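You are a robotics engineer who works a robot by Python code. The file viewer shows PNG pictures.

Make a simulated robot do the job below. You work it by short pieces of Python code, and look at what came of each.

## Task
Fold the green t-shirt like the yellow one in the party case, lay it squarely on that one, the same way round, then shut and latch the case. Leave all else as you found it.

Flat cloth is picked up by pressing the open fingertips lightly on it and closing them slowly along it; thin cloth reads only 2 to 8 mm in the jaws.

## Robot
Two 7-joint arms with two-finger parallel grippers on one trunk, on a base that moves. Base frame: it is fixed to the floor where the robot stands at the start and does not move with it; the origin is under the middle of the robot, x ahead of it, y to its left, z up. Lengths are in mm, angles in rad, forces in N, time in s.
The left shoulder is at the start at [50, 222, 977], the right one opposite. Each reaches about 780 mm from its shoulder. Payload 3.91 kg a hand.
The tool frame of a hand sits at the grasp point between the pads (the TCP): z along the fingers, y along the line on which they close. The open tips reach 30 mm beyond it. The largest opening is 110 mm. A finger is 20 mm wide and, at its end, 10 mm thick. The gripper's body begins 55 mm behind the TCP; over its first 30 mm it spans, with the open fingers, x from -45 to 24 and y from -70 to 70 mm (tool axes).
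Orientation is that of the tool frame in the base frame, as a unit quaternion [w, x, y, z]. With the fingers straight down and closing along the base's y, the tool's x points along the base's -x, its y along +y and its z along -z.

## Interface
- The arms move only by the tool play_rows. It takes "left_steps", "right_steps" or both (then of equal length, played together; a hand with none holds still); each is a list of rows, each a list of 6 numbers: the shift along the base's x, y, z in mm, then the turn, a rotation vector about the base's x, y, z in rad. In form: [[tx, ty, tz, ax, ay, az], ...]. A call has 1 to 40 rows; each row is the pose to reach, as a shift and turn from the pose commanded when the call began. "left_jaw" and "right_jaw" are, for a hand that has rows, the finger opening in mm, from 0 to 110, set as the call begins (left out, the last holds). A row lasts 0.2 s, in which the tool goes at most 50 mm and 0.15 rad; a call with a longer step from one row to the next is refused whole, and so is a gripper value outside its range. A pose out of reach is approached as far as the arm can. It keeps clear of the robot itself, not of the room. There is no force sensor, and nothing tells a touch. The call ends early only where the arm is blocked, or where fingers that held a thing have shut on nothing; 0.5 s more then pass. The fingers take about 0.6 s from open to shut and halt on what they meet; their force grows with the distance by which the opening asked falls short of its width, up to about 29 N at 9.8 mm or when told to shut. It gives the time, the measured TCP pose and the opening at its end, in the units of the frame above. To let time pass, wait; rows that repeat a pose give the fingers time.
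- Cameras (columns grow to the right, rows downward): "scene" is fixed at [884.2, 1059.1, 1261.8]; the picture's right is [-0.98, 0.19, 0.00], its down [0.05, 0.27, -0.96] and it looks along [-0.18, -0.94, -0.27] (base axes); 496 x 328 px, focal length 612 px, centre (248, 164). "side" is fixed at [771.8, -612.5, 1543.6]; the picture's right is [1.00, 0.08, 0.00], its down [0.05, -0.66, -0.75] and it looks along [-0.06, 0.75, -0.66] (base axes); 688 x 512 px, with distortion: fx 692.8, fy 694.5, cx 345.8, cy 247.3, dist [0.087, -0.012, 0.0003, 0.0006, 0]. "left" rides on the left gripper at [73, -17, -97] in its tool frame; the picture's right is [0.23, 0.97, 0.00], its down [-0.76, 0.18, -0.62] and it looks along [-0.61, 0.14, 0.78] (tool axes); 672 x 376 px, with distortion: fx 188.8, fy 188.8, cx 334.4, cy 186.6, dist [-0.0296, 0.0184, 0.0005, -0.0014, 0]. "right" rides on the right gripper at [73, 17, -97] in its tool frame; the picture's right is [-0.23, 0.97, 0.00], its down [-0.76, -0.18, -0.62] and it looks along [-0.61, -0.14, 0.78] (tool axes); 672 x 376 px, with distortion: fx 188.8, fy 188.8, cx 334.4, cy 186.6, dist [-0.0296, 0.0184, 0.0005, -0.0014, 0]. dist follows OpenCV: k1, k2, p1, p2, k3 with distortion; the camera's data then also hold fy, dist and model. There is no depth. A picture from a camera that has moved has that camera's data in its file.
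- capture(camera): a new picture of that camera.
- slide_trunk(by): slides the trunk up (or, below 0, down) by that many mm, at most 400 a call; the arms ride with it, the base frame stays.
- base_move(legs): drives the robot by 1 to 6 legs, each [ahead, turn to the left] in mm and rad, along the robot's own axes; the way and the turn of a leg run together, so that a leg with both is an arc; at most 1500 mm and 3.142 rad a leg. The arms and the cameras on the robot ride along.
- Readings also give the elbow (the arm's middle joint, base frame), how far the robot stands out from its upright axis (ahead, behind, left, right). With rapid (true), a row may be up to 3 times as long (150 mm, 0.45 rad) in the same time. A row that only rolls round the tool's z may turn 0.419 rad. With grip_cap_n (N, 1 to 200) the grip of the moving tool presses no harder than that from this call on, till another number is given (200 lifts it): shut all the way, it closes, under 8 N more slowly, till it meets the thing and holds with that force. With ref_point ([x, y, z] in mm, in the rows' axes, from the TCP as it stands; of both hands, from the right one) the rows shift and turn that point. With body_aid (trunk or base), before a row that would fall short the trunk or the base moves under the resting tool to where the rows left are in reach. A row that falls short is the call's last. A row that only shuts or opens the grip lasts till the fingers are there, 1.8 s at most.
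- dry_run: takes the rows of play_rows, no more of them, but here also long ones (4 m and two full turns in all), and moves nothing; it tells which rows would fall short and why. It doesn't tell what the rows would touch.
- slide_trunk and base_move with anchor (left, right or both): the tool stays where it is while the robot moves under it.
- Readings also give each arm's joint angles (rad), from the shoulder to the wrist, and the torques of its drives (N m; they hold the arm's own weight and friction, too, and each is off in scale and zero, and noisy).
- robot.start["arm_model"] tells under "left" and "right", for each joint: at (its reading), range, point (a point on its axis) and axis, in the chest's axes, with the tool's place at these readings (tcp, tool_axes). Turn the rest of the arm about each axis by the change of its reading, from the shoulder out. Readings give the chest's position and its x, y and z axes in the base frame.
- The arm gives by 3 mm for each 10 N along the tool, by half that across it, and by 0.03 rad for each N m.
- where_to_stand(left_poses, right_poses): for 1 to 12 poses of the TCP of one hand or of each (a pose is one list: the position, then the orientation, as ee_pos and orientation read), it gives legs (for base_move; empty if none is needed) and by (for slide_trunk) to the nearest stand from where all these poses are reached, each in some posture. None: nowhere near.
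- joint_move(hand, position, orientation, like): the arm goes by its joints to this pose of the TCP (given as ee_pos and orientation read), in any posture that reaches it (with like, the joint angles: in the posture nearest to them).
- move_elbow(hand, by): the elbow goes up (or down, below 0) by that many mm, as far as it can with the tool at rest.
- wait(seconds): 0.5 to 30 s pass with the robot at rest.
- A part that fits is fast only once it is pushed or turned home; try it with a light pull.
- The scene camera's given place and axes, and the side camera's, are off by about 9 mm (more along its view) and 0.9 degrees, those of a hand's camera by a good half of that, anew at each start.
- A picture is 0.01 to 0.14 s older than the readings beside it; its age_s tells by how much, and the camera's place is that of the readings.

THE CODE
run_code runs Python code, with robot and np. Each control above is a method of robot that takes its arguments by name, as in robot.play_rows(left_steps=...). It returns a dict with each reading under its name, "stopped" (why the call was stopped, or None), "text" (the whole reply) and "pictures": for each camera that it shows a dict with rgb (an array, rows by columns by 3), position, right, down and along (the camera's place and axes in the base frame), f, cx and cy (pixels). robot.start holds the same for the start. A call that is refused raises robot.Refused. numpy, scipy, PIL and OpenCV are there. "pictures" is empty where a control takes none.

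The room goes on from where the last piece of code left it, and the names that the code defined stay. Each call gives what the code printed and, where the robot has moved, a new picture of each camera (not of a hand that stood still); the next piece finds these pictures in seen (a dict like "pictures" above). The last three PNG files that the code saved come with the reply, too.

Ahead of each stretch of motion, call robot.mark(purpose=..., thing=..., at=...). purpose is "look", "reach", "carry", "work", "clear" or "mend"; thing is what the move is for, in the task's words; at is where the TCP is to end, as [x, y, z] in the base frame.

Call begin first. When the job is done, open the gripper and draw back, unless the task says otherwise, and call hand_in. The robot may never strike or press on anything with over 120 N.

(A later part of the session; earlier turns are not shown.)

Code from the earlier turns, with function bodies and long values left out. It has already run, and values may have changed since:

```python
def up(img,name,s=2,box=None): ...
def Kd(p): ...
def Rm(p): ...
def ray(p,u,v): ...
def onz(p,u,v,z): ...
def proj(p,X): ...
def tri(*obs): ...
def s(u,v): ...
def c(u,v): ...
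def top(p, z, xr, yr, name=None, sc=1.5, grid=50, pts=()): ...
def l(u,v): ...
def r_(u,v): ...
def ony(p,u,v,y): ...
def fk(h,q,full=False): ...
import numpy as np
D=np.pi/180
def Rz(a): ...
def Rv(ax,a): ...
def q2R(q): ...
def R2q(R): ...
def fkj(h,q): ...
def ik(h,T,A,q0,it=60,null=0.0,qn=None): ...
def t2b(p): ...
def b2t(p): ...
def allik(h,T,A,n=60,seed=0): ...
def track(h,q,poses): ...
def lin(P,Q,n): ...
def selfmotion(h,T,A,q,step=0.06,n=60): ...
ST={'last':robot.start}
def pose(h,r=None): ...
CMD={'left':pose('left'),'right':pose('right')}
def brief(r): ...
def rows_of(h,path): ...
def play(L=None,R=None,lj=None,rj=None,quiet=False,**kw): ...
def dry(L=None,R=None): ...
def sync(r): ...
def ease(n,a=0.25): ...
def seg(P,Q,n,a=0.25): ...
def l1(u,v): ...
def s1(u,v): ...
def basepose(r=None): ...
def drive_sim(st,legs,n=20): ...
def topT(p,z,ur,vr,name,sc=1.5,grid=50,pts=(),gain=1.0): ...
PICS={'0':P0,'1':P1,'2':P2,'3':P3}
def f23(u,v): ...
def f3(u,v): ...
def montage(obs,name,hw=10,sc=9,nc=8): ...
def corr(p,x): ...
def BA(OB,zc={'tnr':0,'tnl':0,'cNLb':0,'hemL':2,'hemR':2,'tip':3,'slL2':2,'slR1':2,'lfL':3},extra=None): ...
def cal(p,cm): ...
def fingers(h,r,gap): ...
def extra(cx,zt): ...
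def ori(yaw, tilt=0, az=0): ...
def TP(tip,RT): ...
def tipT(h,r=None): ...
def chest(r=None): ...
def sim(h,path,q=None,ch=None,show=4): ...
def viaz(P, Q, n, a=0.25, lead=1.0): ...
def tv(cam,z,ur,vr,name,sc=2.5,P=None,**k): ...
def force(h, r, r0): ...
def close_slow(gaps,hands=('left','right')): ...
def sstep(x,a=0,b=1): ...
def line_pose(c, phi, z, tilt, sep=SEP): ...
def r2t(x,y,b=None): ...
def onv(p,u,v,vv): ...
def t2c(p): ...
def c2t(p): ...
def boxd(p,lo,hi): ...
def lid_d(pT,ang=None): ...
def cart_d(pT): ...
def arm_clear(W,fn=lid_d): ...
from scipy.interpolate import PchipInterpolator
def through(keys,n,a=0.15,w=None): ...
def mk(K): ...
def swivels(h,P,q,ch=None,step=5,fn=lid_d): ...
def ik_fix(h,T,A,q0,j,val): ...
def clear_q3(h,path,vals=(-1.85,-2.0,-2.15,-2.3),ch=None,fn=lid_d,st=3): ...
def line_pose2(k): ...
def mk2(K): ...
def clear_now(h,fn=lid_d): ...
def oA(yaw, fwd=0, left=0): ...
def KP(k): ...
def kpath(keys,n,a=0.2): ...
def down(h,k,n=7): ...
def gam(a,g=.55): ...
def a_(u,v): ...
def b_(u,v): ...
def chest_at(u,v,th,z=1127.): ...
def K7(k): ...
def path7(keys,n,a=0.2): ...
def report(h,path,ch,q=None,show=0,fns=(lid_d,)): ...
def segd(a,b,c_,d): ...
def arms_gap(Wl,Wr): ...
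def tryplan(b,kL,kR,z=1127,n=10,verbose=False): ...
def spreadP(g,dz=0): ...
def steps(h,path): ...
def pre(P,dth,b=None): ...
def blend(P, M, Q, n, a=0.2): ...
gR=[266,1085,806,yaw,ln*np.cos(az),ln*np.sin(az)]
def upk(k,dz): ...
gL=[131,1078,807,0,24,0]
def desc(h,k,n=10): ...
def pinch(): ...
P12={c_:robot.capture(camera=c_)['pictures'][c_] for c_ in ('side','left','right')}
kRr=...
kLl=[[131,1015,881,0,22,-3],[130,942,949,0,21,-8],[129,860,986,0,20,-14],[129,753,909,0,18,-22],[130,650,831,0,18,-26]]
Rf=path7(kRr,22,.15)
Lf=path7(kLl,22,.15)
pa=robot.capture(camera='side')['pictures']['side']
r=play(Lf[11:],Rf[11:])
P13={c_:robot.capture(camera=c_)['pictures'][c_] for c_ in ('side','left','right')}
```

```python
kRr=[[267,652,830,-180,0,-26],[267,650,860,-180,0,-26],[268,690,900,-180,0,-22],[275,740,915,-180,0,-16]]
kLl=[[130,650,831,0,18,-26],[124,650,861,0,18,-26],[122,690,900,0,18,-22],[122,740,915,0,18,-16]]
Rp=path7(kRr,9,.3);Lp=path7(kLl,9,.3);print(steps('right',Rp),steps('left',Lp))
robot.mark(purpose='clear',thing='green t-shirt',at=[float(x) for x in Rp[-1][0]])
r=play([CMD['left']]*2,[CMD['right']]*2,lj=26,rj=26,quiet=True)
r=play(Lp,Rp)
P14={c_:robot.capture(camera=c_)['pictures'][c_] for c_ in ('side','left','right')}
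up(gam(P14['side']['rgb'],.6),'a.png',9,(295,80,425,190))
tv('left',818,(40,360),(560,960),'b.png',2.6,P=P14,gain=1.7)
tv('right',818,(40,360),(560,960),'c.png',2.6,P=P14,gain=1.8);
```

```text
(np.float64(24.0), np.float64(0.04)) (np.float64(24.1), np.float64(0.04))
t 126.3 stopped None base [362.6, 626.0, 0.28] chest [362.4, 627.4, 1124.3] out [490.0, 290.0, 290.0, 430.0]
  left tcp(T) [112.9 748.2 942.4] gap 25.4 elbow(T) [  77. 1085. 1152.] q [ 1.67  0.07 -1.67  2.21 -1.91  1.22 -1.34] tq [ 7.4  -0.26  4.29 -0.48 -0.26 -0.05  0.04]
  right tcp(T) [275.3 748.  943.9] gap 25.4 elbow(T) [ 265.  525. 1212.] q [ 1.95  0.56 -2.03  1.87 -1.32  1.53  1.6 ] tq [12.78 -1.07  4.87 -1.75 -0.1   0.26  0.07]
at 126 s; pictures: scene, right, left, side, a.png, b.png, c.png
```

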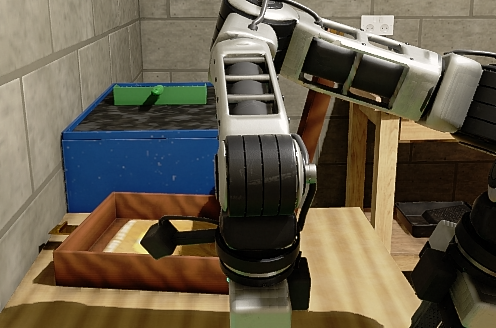

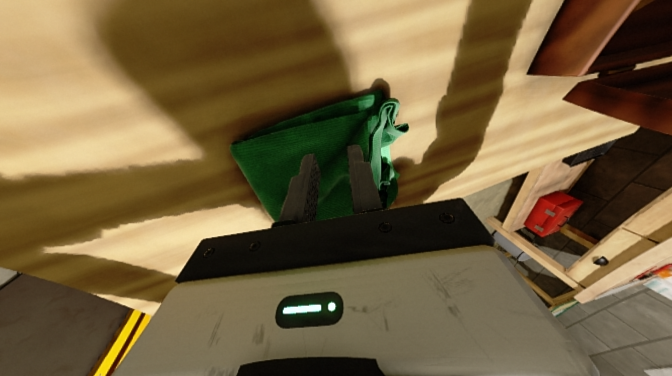

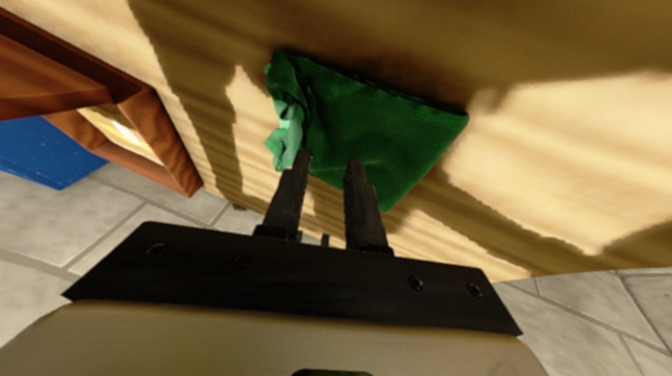

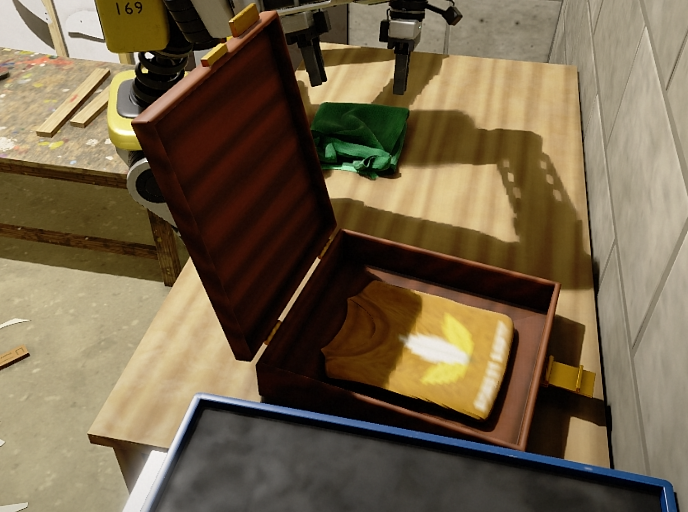

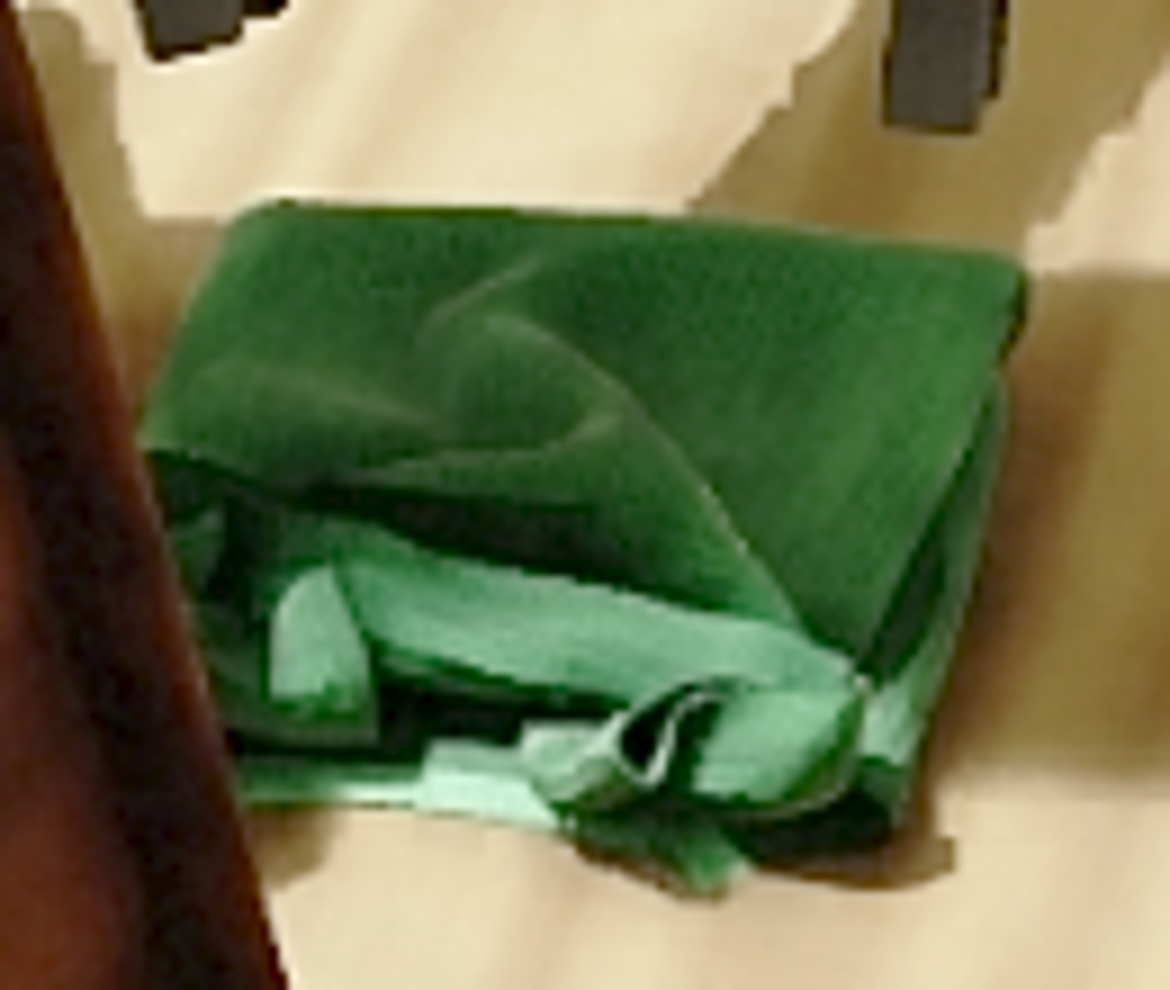

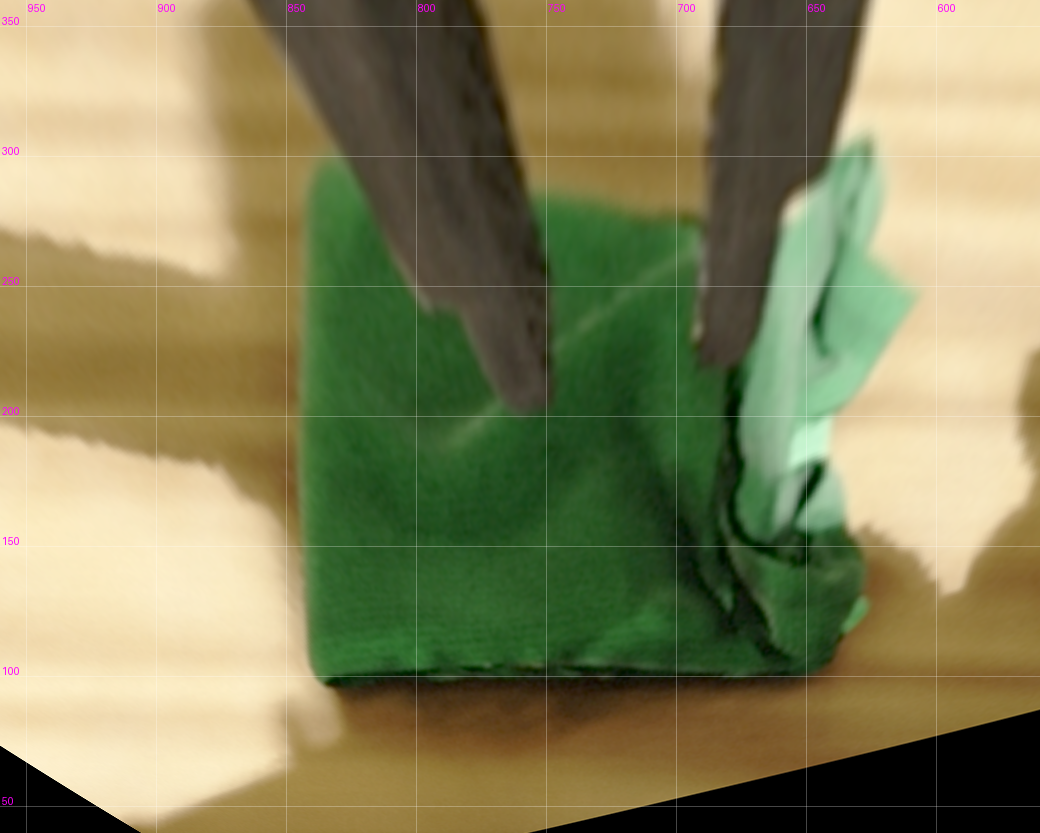

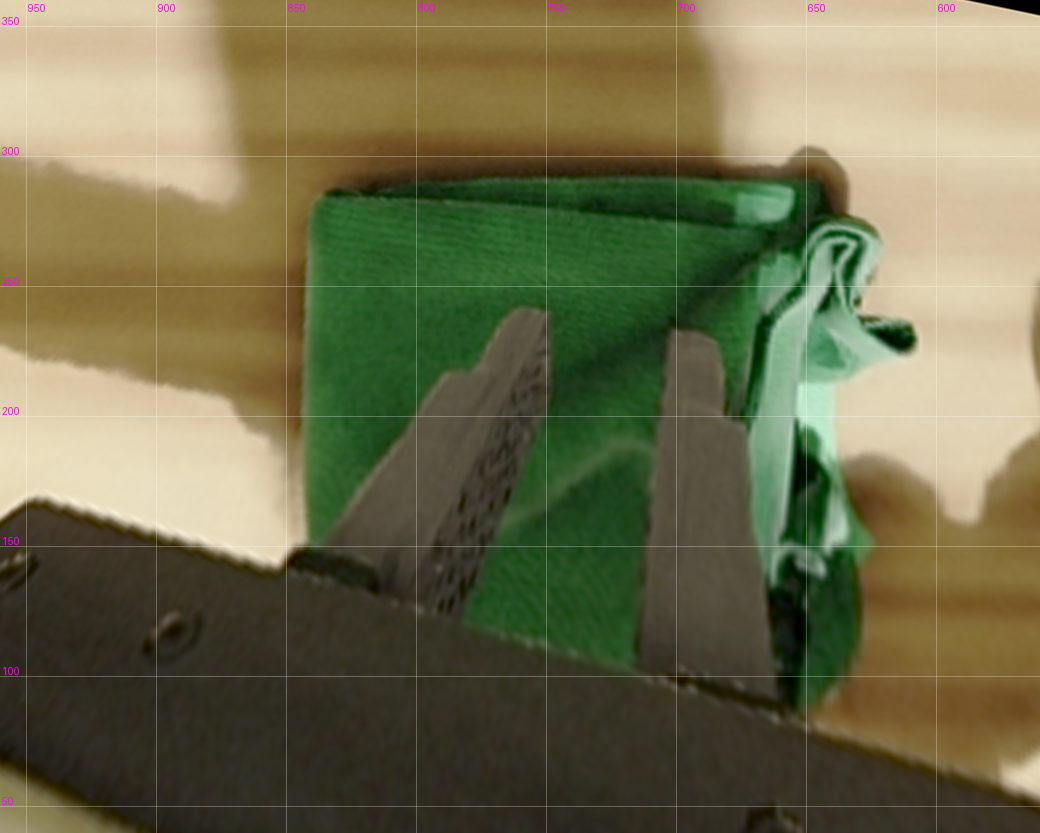

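```python
PICS['14']=P14
Lc,Rc_,Sc_=cal(P14['left'],'left'),cal(P14['right'],'right'),cal(P14['side'],'side')
def s14(u,v): return (Sc_,295+(u+.5)/9-.5,80+(v+.5)/9-.5)
print('far lip corner',[b2t(x) if i==0 else x for i,x in enumerate(tri((Lc,282,171),(Rc_,393,99),s14(862,680)))])
print('fold far corner',[b2t(x) if i==0 else x for i,x in enumerate(tri((Lc,390,210),(Rc_,231,146),s14(1022,268)))])
print('fold near corner',[b2t(x) if i==0 else x for i,x in enumerate(tri((Lc,469,116),s14(240,225)))])
qL=np.array(ST['last']['left_joint angles']);qR=np.array(ST['last']['right_joint angles'])
def minclear(h,P,ch,vals=(-1.8,-2.0,-2.2)):
    c0,Rc=ch;q0=ik(h,Rc.T@(P[0]-c0),Rc.T@P[1],qR if h=='right' else qL)[0];o=[]
    for val in vals:
        q,e,p=ik_fix(h,Rc.T@(P[0]-c0),Rc.T@P[1],q0,2,val);o.append(round(arm_clear(np.array([b2t(c0+Rc@x) for x in p]))) if e<2 else None)
    return o
b0=basepose()
for leg in ((-80,-.36),(-120,-.36),(-120,-.48),(-150,-.48),(-150,-.6),(-180,-.6)):
    u_,v_,t_=drive_sim(b0,[leg])[-1];b=(u_,v_,t_/D);ch=chest_at(*b)
    sw=[minclear('right',K7([250,670,815,-180,f,-3.5]),ch) for f in (0,15)]
    e4=tryplan(b,[[140,720,900,0,10,0],[200,880,920,0,0,0],[255,829,812,0,-15,-10]],[[250,720,900,-180,0,0],[150,700,920,-180,20,0],[132,829,812,-180,24,-10]])
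    print(leg,np.round(b),sw,e4)
```

```text
far lip corner [array([279.64, 643.31, 833.67]), [4.6, 4.6, 1.1]]
fold far corner [array([283.91, 839.89, 819.14]), [3.0, 3.3, 1.0]]
fold near corner [array([100.69, 840.63, 810.07]), [1.0, 1.0]]
(-80, -0.36) [-229.  722.    3.] [[-26, -22, -5], [-33, -37, -20]] (0, 0, -26, -1, array([-146.,  267.]), np.float64(1.1), np.float64(-0.3))
(-120, -0.36) [-268.  713.    3.] [[10, 10, 20], [1, -5, 2]] (0, 0, -4, -1, array([-107.,  274.]), np.float64(0.78), np.float64(-0.3))
(-120, -0.48) [-269.  720.   -4.] [[43, 42, 50], [29, 22, 28]] (0, 0, 20, -1, array([-138.,  252.]), np.float64(1.01), np.float64(-0.32))
(-150, -0.48) [-298.  715.   -4.] [[84, 84, 88], [58, 54, 58]] (0, 0, 45, -1, array([-109.,  259.]), np.float64(0.75), np.float64(-0.34))
(-150, -0.6) [-299.  723.  -11.] [[140, 140, 142], [91, 87, 90]] (0, 20, 72, -1, array([-137.,  235.]), np.float64(0.99), np.float64(-0.35))
(-180, -0.6) [-328.  720.  -11.] [[None, None, None], [131, 128, 131]] (0, 15, 100, -1, array([-109.,  244.]), np.float64(0.71), np.float64(-0.38))
at 126 s; pictures: none, as the robot has not moved
```

```python
def sim_anchor(h,P,leg,q,vals=(None,-1.85,-2.2),b0=None):
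    for val in vals:
        qq=q.copy();o=[]
        for u_,v_,t_ in drive_sim(b0 or basepose(),[leg],12):
            c0,Rc=chest_at(u_,v_,t_/D)
            if val is None: qq,e,er,p=ik(h,Rc.T@(P[0]-c0),Rc.T@P[1],qq)
            else: qq,e,p=ik_fix(h,Rc.T@(P[0]-c0),Rc.T@P[1],qq,2,val)
            W=np.array([b2t(c0+Rc@x) for x in p]);o.append(round(arm_clear(W)) if e<2 else None)
        print(h,val,o,qq)
for k in ([275,740,915,-180,0,-16],[240,725,900,-180,0,-14],[245,735,900,-180,8,-16]):
    print(k);sim_anchor('right',K7(k),(-150,-.48),qR)
sim_anchor('left',CMD['left'],(-150,-.48),qL,(None,))
```

```text
[275, 740, 915, -180, 0, -16]
right None [75, 71, 70, 70, 74, 79, 86, 100, 124, 170, None, None] [ 1.6  -0.38 -1.67  0.36 -1.66  1.67  0.66]
right -1.85 [70, 66, 65, 66, 70, 74, 82, 97, 121, 169, None, None] [ 1.63 -0.42 -1.85  0.36 -1.46  1.71  0.7 ]
right -2.2 [84, 83, 84, 87, 93, 100, 105, 116, 134, 173, None, None] [ 1.7  -0.44 -2.2   0.36 -1.05  1.66  0.7 ]
[240, 725, 900, -180, 0, -14]
right None [62, 57, 52, 50, 46, 47, 50, 57, 71, 91, 120, 163] [ 1.59 -0.37 -1.76  0.44 -1.56  1.67  0.74]
right -1.85 [56, 51, 46, 42, 40, 41, 44, 53, 67, 89, 118, 163] [ 1.61 -0.38 -1.85  0.44 -1.47  1.65  0.74]
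right -2.2 [72, 69, 69, 70, 74, 76, 78, 84, 94, 109, 132, 169] [ 1.7  -0.41 -2.2   0.44 -1.09  1.56  0.71]
[245, 735, 900, -180, 8, -16]
right None [78, 71, 67, 65, 63, 62, 63, 68, 79, 95, 118, 150] [ 1.68 -0.34 -1.96  0.65 -1.45  1.53  0.9 ]
right -1.85 [70, 64, 59, 57, 53, 53, 54, 61, 73, 91, 115, 148] [ 1.64 -0.33 -1.85  0.65 -1.57  1.57  0.91]
right -2.2 [86, 84, 83, 84, 87, 91, 92, 96, 104, 117, 134, 159] [ 1.76 -0.39 -2.2   0.65 -1.18  1.44  0.88]
left None [336, 336, 336, 336, 336, 336, 336, 336, 336, 336, 336, 336] [ 1.68  0.66 -1.73  2.13 -1.87  1.16 -1.53]
at 126 s; pictures: none, as the robot has not moved
```

```python
robot.mark(purpose='reach',thing='green t-shirt',at=[float(x) for x in K7([248,718,813,-180,0,-3.5])[0]])
r=play(seg(CMD['left'],K7([125,735,895,0,19,-10]),4,.4),seg(CMD['right'],K7([245,735,895,-180,6,-15]),4,.4),lj=4,rj=4,quiet=True)
r=robot.base_move(legs=[[-150,-0.48]],anchor='both');sync(r);print(basepose(),tipT('left'),tipT('right'),clear_now('right'))
```

```text
t 132.4 stopped None base [218.6, 624.5, -0.214] chest [217.0, 623.0, 1123.2] out [630.0, 290.0, 420.0, 290.0]
  left tcp(T) [118.8 739.8 923.1] gap 3.0 elbow(T) [  42. 1055. 1156.] q [ 1.71  0.55 -1.8   2.08 -1.89  1.22 -1.46] tq [ 8.48 -0.1   4.61 -0.2  -0.25 -0.06  0.06]
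  right tcp(T) [245.  741.7 923.6] gap 3.0 elbow(T) [  17.  596. 1139.] q [ 1.66 -0.36 -1.93  0.57 -1.45  1.56  0.84] tq [15.19  1.3   2.27 -2.13 -0.25  0.06  0.14]
(np.float64(-294.46272175154377), np.float64(719.53395715468), -0.07960964759643663) [128.48 734.59 895.17] [247.97 733.93 894.78] 157
at 132 s; pictures: scene, right, left, side
```

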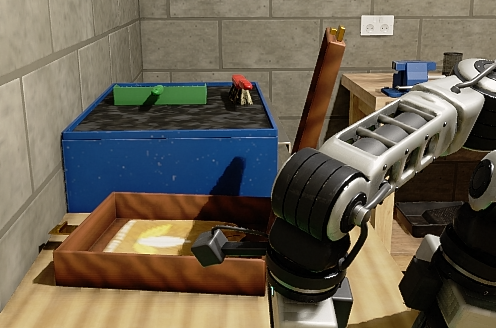

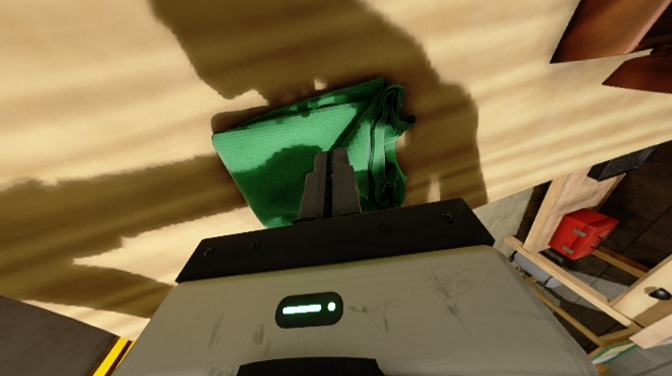

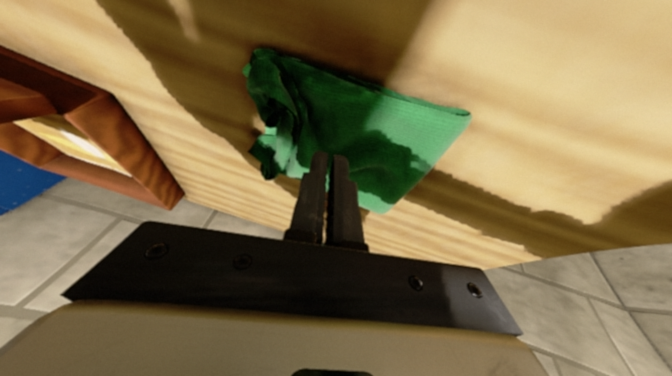

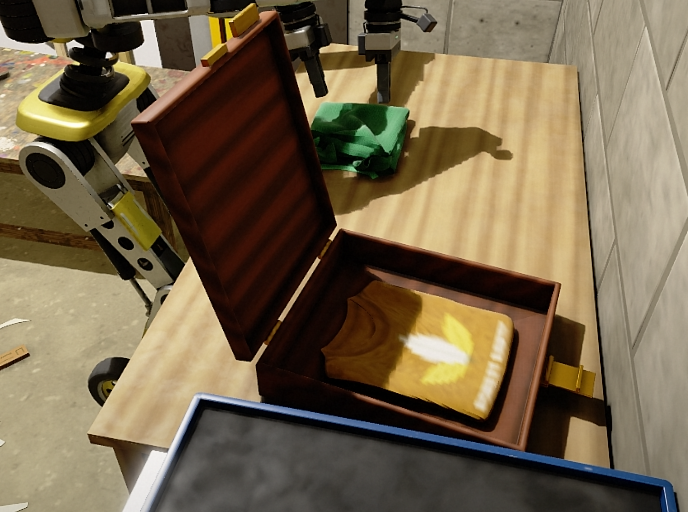

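```python
def sweepP(h,g,z,vA=719):
    u_,yaw,f=(148,0,12) if h=='left' else (250,-180,3)
    o=Rv([-1,0,0],3.5*D)@ori(yaw,f,0)
    return TP([u_,vA-(g/2+5),z+10*np.sin(f*D)+(g/2+5)*np.sin(3.5*D)],o)
Z={'left':813.,'right':812.}
Lp=seg(CMD['left'],sweepP('left',3,Z['left']+8),6,.35)+[sweepP('left',3,Z['left']+3),sweepP('left',3,Z['left'])]
Rp=seg(CMD['right'],sweepP('right',3,Z['right']+8),6,.35)+[sweepP('right',3,Z['right']+3),sweepP('right',3,Z['right'])]
print(steps('left',Lp),steps('right',Rp));dry(Lp+[sweepP('left',100,813)],Rp+[sweepP('right',100,812)]);clear_q3('right',Rp+[sweepP('right',100,812)],st=2)
robot.mark(purpose='work',thing='green t-shirt',at=[float(x) for x in sweepP('right',100,812)[0]])
r=play(Lp,Rp)
def lag(h): return (np.array(ST['last'][h+'_ee_pos'])-CMD[h][0])[2]
for i in range(3):
    lg={h:lag(h) for h in Z};print(Z,lg)
    if min(lg.values())>0.7: break
    for h in Z:
        if lg[h]<=0.7: Z[h]-=2
    r=play([sweepP('left',3,Z['left'])],[sweepP('right',3,Z['right'])],quiet=True)
print(Z,{h:lag(h) for h in Z})
```

```text
(np.float64(20.0), np.float64(0.043)) (np.float64(19.9), np.float64(0.053))
dry: every row is in reach
  q3 -1.85 [152, 125, 108, 107, 69] end elbow [  35.  484. 1104.] [ 1.53  0.02 -1.85  0.93 -1.52  1.33  0.85]
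  q3 -2.0 [154, 128, 109, 109, 69] end elbow [  36.  491. 1122.] [ 1.59 -0.01 -2.    0.93 -1.37  1.25  0.84]
  q3 -2.15 [159, 133, 113, 113, 72] end elbow [  35.  500. 1139.] [ 1.66 -0.04 -2.15  0.93 -1.21  1.18  0.82]
  q3 -2.3 [165, 140, 120, 119, 79] end elbow [  34.  512. 1154.] [ 1.72 -0.09 -2.3   0.93 -1.04  1.11  0.78]
t 134.4 stopped None base [218.6, 624.6, -0.214] chest [216.7, 623.0, 1123.3] out [640.0, 290.0, 370.0, 290.0]
  left tcp(T) [141.6 714.1 844.9] gap 3.0 elbow(T) [  62.  997. 1116.] q [ 1.57  0.35 -1.87  1.76 -1.85  1.21 -1.57] tq [ 9.19  0.05  4.25  0.37 -0.15 -0.13  0.04]
  right tcp(T) [248.2 714.  843.4] gap 3.0 elbow(T) [  31.  536. 1102.] q [ 1.52 -0.16 -1.91  0.74 -1.44  1.32  0.83] tq [15.41 -0.36  3.14 -1.87 -0.14 -0.09  0.11]
{'left': 813.0, 'right': 812.0} {'left': np.float64(0.13437283628763907), 'right': np.float64(0.5768182494825851)}
{'left': 811.0, 'right': 810.0} {'left': np.float64(0.6343728362876391), 'right': np.float64(1.3768182494826533)}
{'left': 809.0, 'right': 810.0} {'left': np.float64(1.3343728362876845), 'right': np.float64(1.1768182494826078)}
{'left': 809.0, 'right': 810.0} {'left': np.float64(1.3343728362876845), 'right': np.float64(1.1768182494826078)}
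at 137 s; pictures: scene, right, left, side
```

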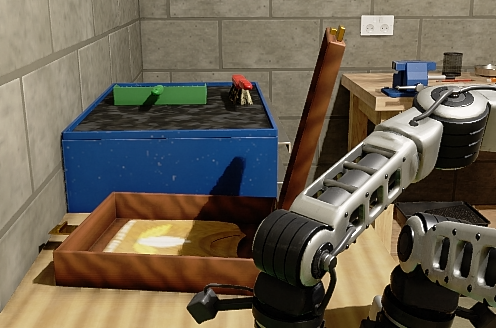

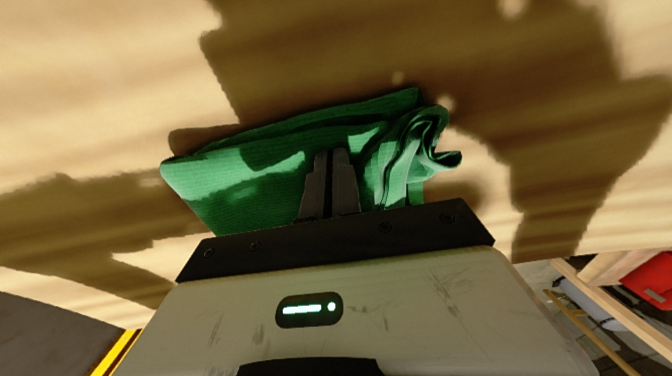

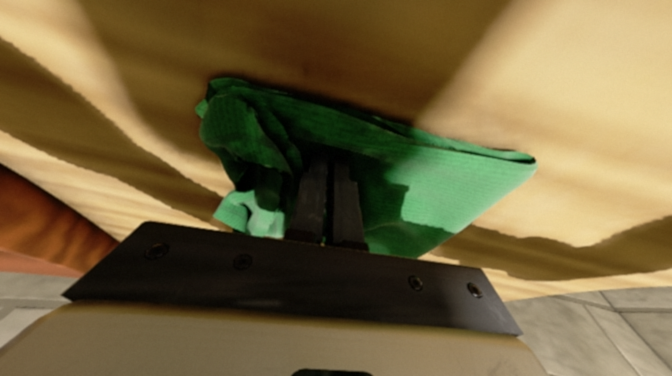

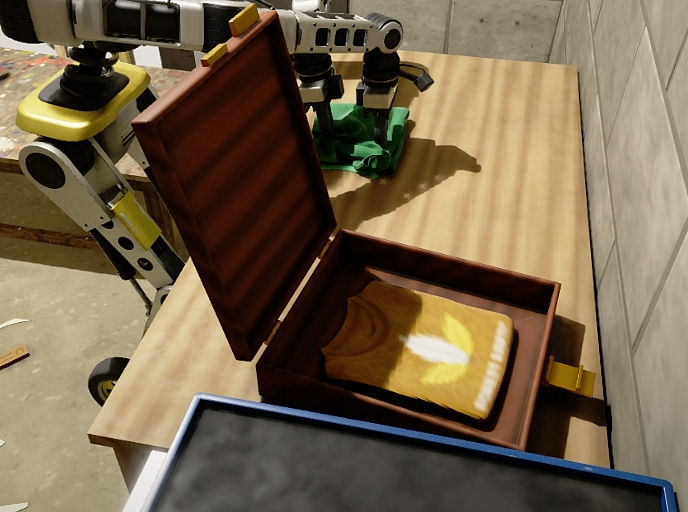

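```python
for g in (22,42,62,82,102):
    r=play([sweepP('left',g,Z['left'])],[sweepP('right',g,Z['right'])],lj=g,rj=g,quiet=True);print(r['t'],r['left_finger_gap'],r['right_finger_gap'],round(lag('left'),1),round(lag('right'),1),clear_now('right'))
P15={c_:robot.capture(camera=c_)['pictures'][c_] for c_ in ('side','left','right')}
up(gam(P15['side']['rgb'],.6),'a.png',9,(295,80,425,190))
up(gam(P15['left']['rgb'],.55),'b.png',3,(120,30,600,280));up(gam(P15['right']['rgb'],.55),'c.png',3,(80,30,560,280))
```

```text
141.3 22.1 22.1 1.0 1.2 99
142.4 42.2 42.2 1.0 1.1 90
143.5 62.0 62.0 0.8 1.1 82
144.8 82.2 82.2 1.0 0.7 74
145.7 102.3 102.3 0.7 0.7 68
at 146 s; pictures: scene, right, left, side, a.png, b.png, c.png
```

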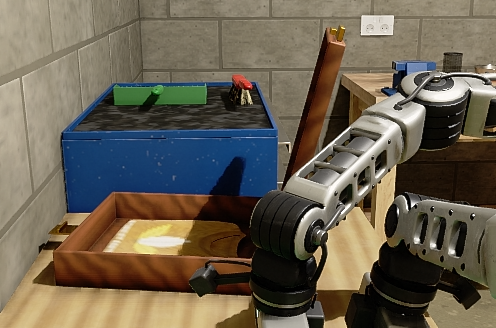

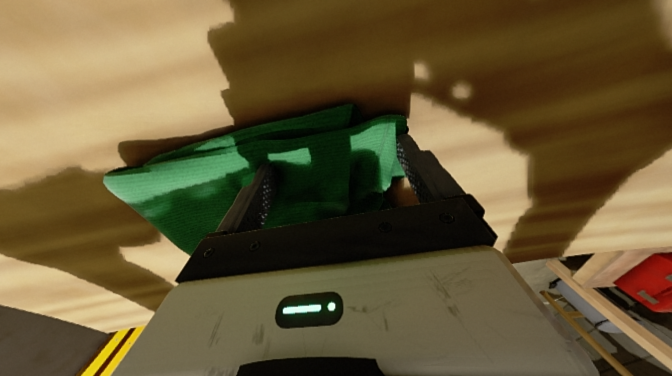

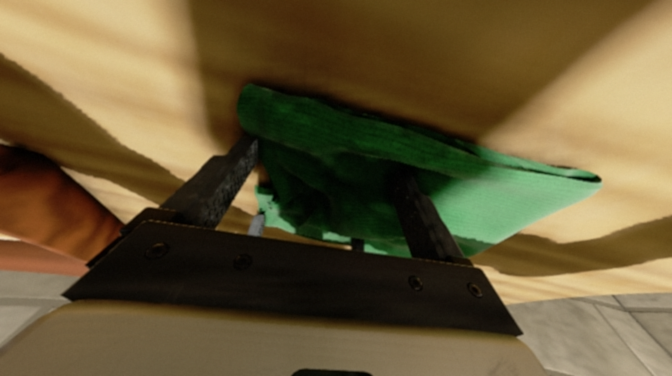

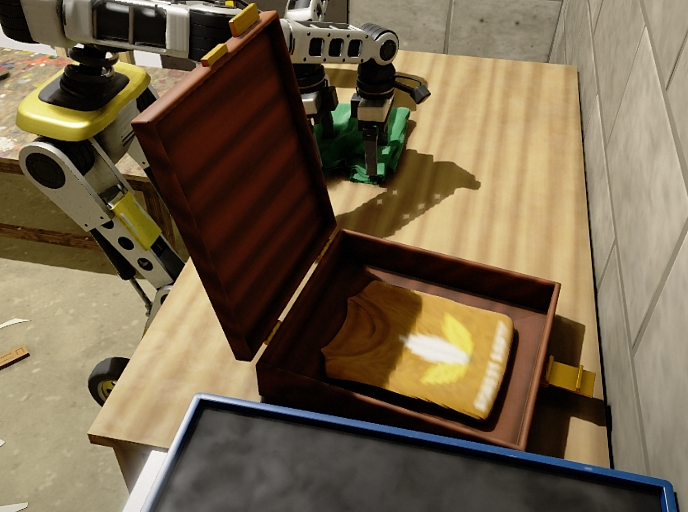

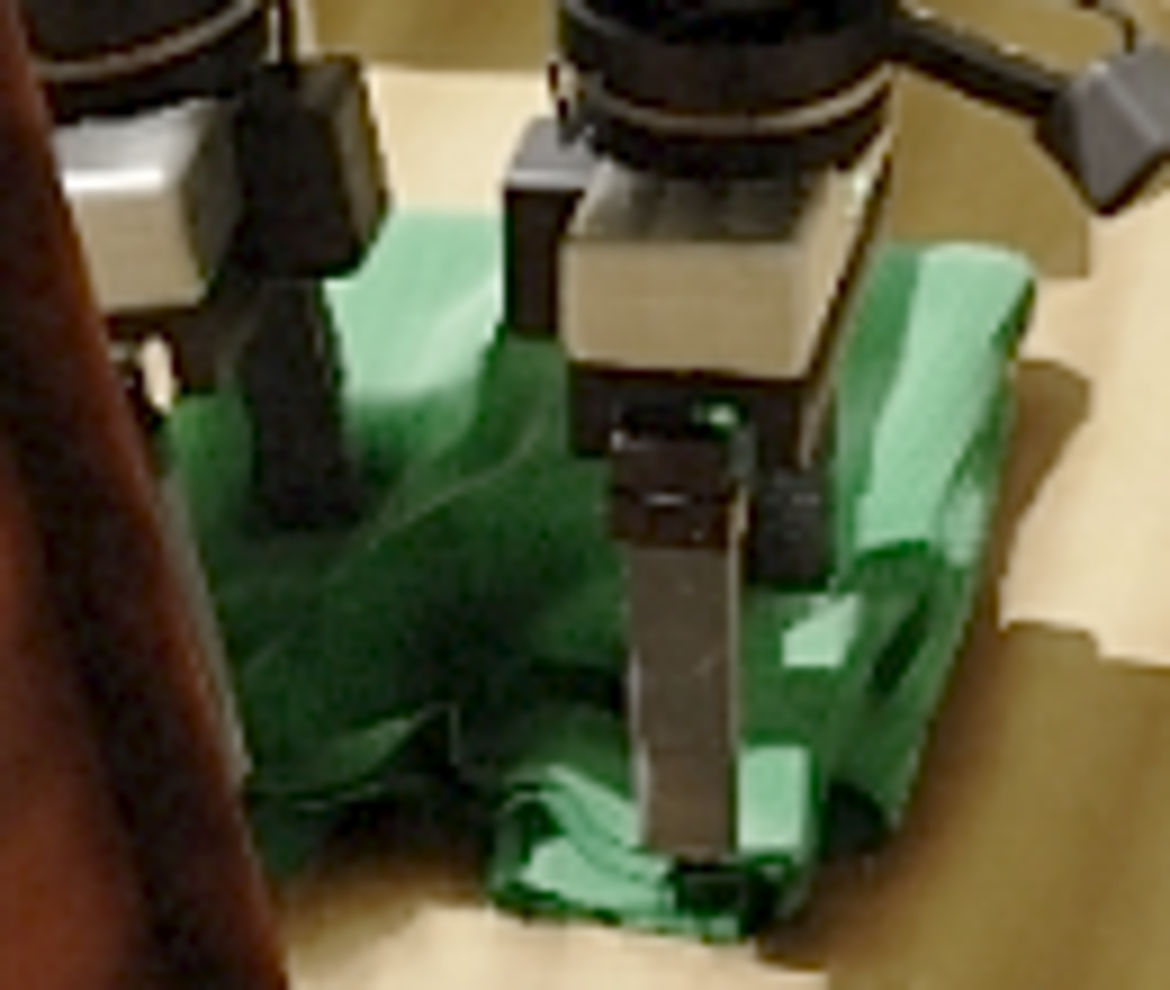

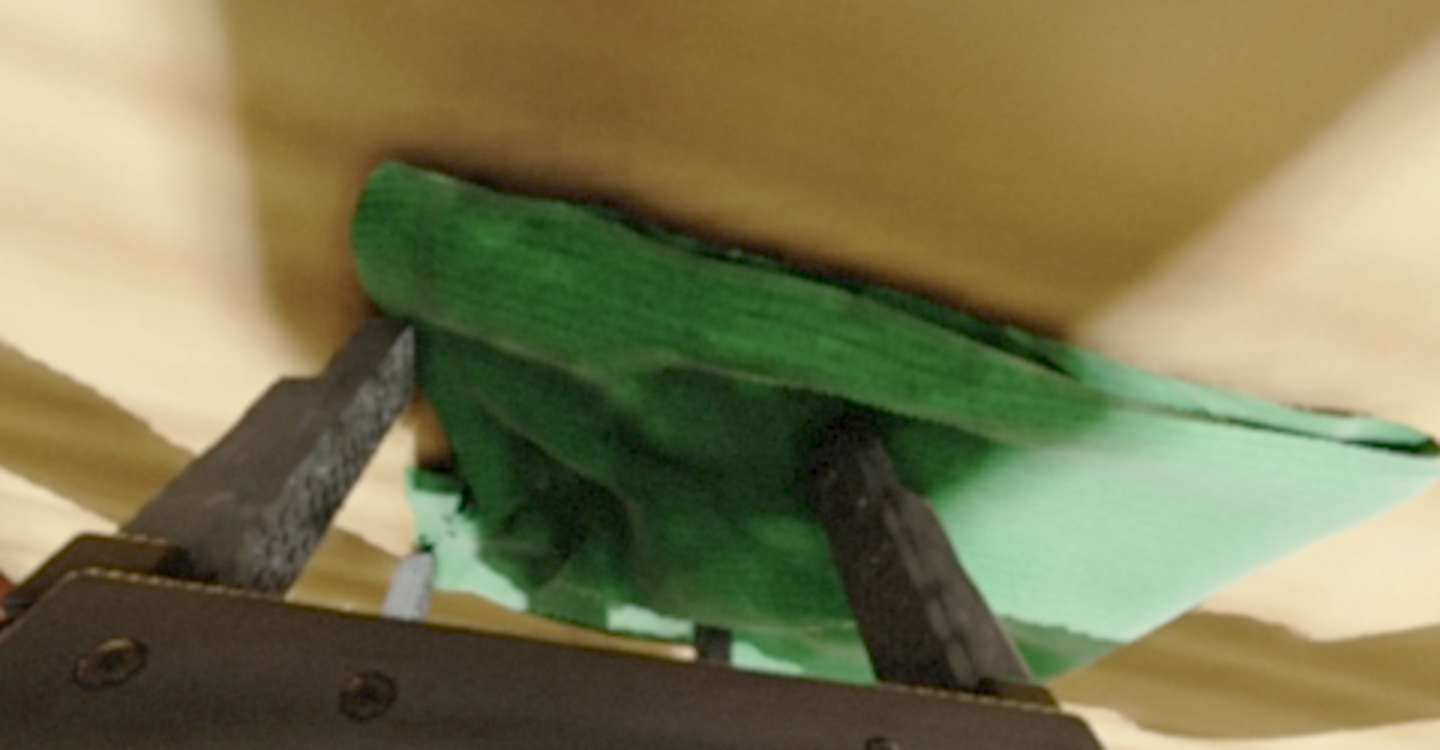

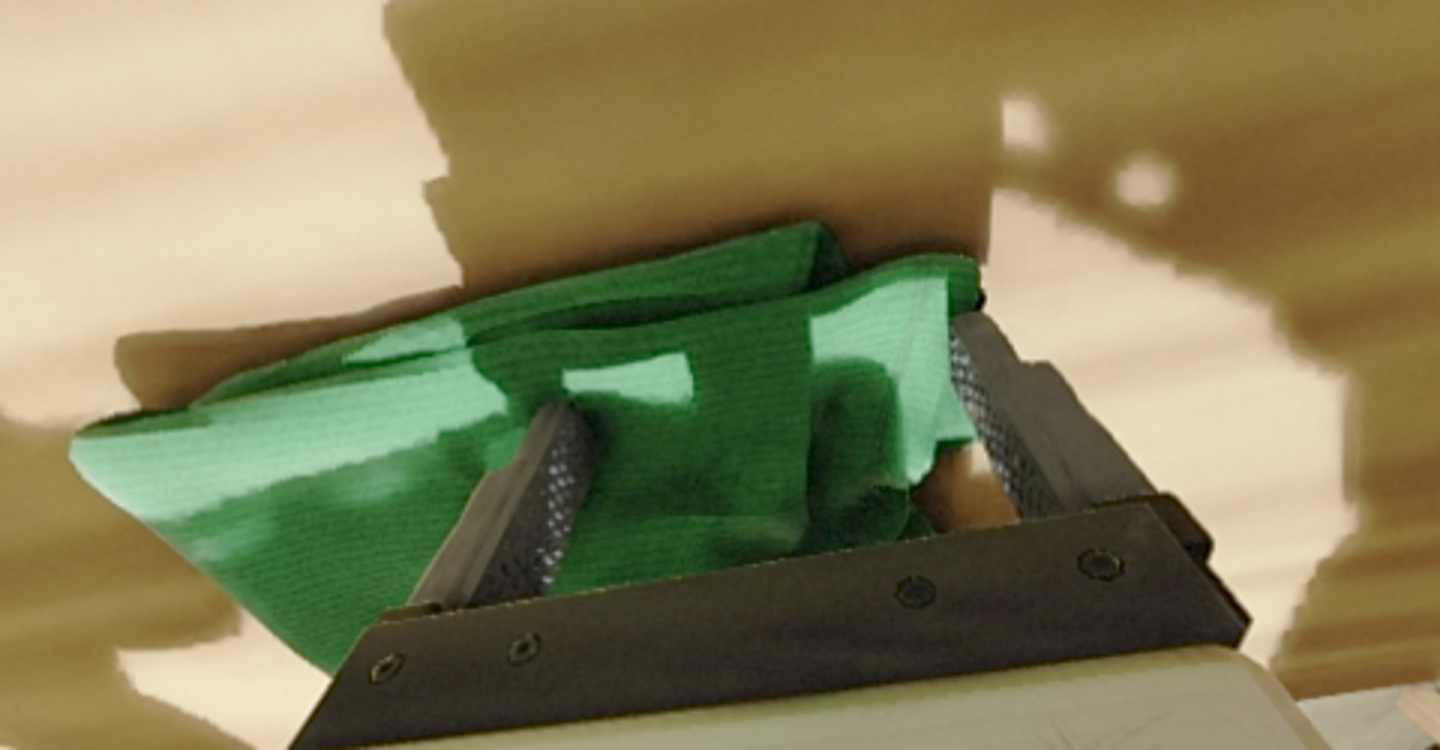

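```python
def tpath(keys,ts,n,a=0.1):
    f=PchipInterpolator(ts,np.array(keys,float),axis=0);return [K7(k) for k in f(ease(n,a))]
ts=[0,.17,.42,.72,1]
kL=[[148,663,814.5,0,12,-3.5],[146,685,880,0,12,-3],[160,860,905,0,6,0],[250,900,900,0,-14,-6],[256,835,868,0,-18,-10]]
kR=[[250,663,814,-180,3,-3.5],[250,665,880,-180,3,-3],[238,672,898,-180,5,-4],[145,705,895,-180,20,-6],[132,830,868,-180,22,-10]]
Lp=tpath(kL,ts,26);Rp=tpath(kR,ts,26);print(steps('left',Lp),steps('right',Rp))
a=sim('right',Rp,show=5);b=sim('left',Lp,show=5);print([round(arms_gap(x[1],y[1])) for x,y in zip(a,b)][::2],[round(arm_clear(W)) for q,W in a][::2]);clear_q3('right',Rp,st=2)
dry(Lp+[K7([256,830,810,0,-18,-10])],Rp+[K7([132,830,810,-180,22,-10])]);
```

```text
(np.float64(39.5), np.float64(0.066)) (np.float64(24.6), np.float64(0.051))
r 0 e 0.0 0.0 q [ 1.56  0.01 -1.91  0.93 -1.45  1.3   0.85] elb [  35.  486. 1113.] wr [ 239.  676. 1038.]
r 5 e 0.0 0.0 q [ 1.68  0.04 -1.86  0.99 -1.4   1.4   0.85] elb [  34.  478. 1149.] wr [ 238.  677. 1103.]
r 10 e 0.1 0.0 q [ 1.72  0.06 -1.86  1.1  -1.42  1.4   0.94] elb [  32.  472. 1162.] wr [ 220.  687. 1117.]
r 15 e 0.0 0.0 q [ 1.84  0.14 -1.93  1.64 -1.63  1.28  1.43] elb [  23.  448. 1195.] wr [ 106.  710. 1107.]
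r 20 e 0.0 0.0 q [ 1.84 -0.05 -1.94  1.66 -1.7   1.32  1.65] elb [  26.  504. 1196.] wr [  57.  771. 1091.]
r 25 e 0.1 0.0 q [ 1.76 -0.37 -1.94  1.3  -1.67  1.38  1.62] elb [  13.  598. 1166.] wr [  50.  867. 1069.]
l 0 e 0.0 0.0 q [ 1.55  0.19 -1.84  1.63 -1.83  1.23 -1.56] elb [  68.  952. 1112.] wr [ 102.  676. 1033.]
l 5 e 0.0 0.0 q [ 1.68  0.32 -1.77  1.77 -1.71  1.33 -1.59] elb [  63.  989. 1150.] wr [ 101.  707. 1100.]
l 10 e 0.0 0.0 q [ 1.75  0.78 -1.79  1.9  -1.58  1.4  -1.95] elb [   6. 1114. 1158.] wr [ 136.  859. 1124.]
l 15 e 0.0 0.0 q [ 1.67  0.64 -1.75  1.27 -1.3   1.56 -2.46] elb [  31. 1079. 1144.] wr [ 265.  910. 1119.]
l 20 e 0.2 0.0 q [ 1.59  0.47 -1.73  0.88 -1.21  1.66 -2.66] elb [  53. 1031. 1126.] wr [ 316.  916. 1100.]
l 25 e 0.0 0.0 q [ 1.53  0.33 -1.71  0.75 -1.18  1.64 -2.65] elb [  63.  991. 1110.] wr [ 324.  873. 1074.]
[3, 8, 15, 37, 69, 95, 91, 120, 170, 177, 142, 85, 35] [68, 61, 57, 56, 54, 52, 46, 45, 50, 57, 75, 112, 153]
  q3 -1.85 [69, 61, 57, 56, 54, 51, 45, 41, 42, 47, 65, 104, 146] end elbow [  18.  590. 1143.] [ 1.66 -0.34 -1.85  1.3  -1.79  1.47  1.6 ]
  q3 -2.0 [68, 62, 59, 58, 57, 56, 53, 52, 56, 66, 87, 123, 160] end elbow [   8.  604. 1180.] [ 1.81 -0.4  -2.    1.3  -1.59  1.32  1.62]
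  q3 -2.15 [71, 66, 66, 67, 68, 69, 69, 72, 85, 100, 126, 160, 190] end elbow [ -10.  624. 1212.] [ 1.97 -0.47 -2.15  1.3  -1.38  1.16  1.6 ]
  q3 -2.3 [78, 75, 78, 81, 84, 86, 90, 104, 127, 148, 176, 209, 231] end elbow [ -37.  650. 1238.] [ 2.12 -0.57 -2.3   1.3  -1.12  0.99  1.54]
dry: every row is in reach
at 146 s; pictures: scene, side
```

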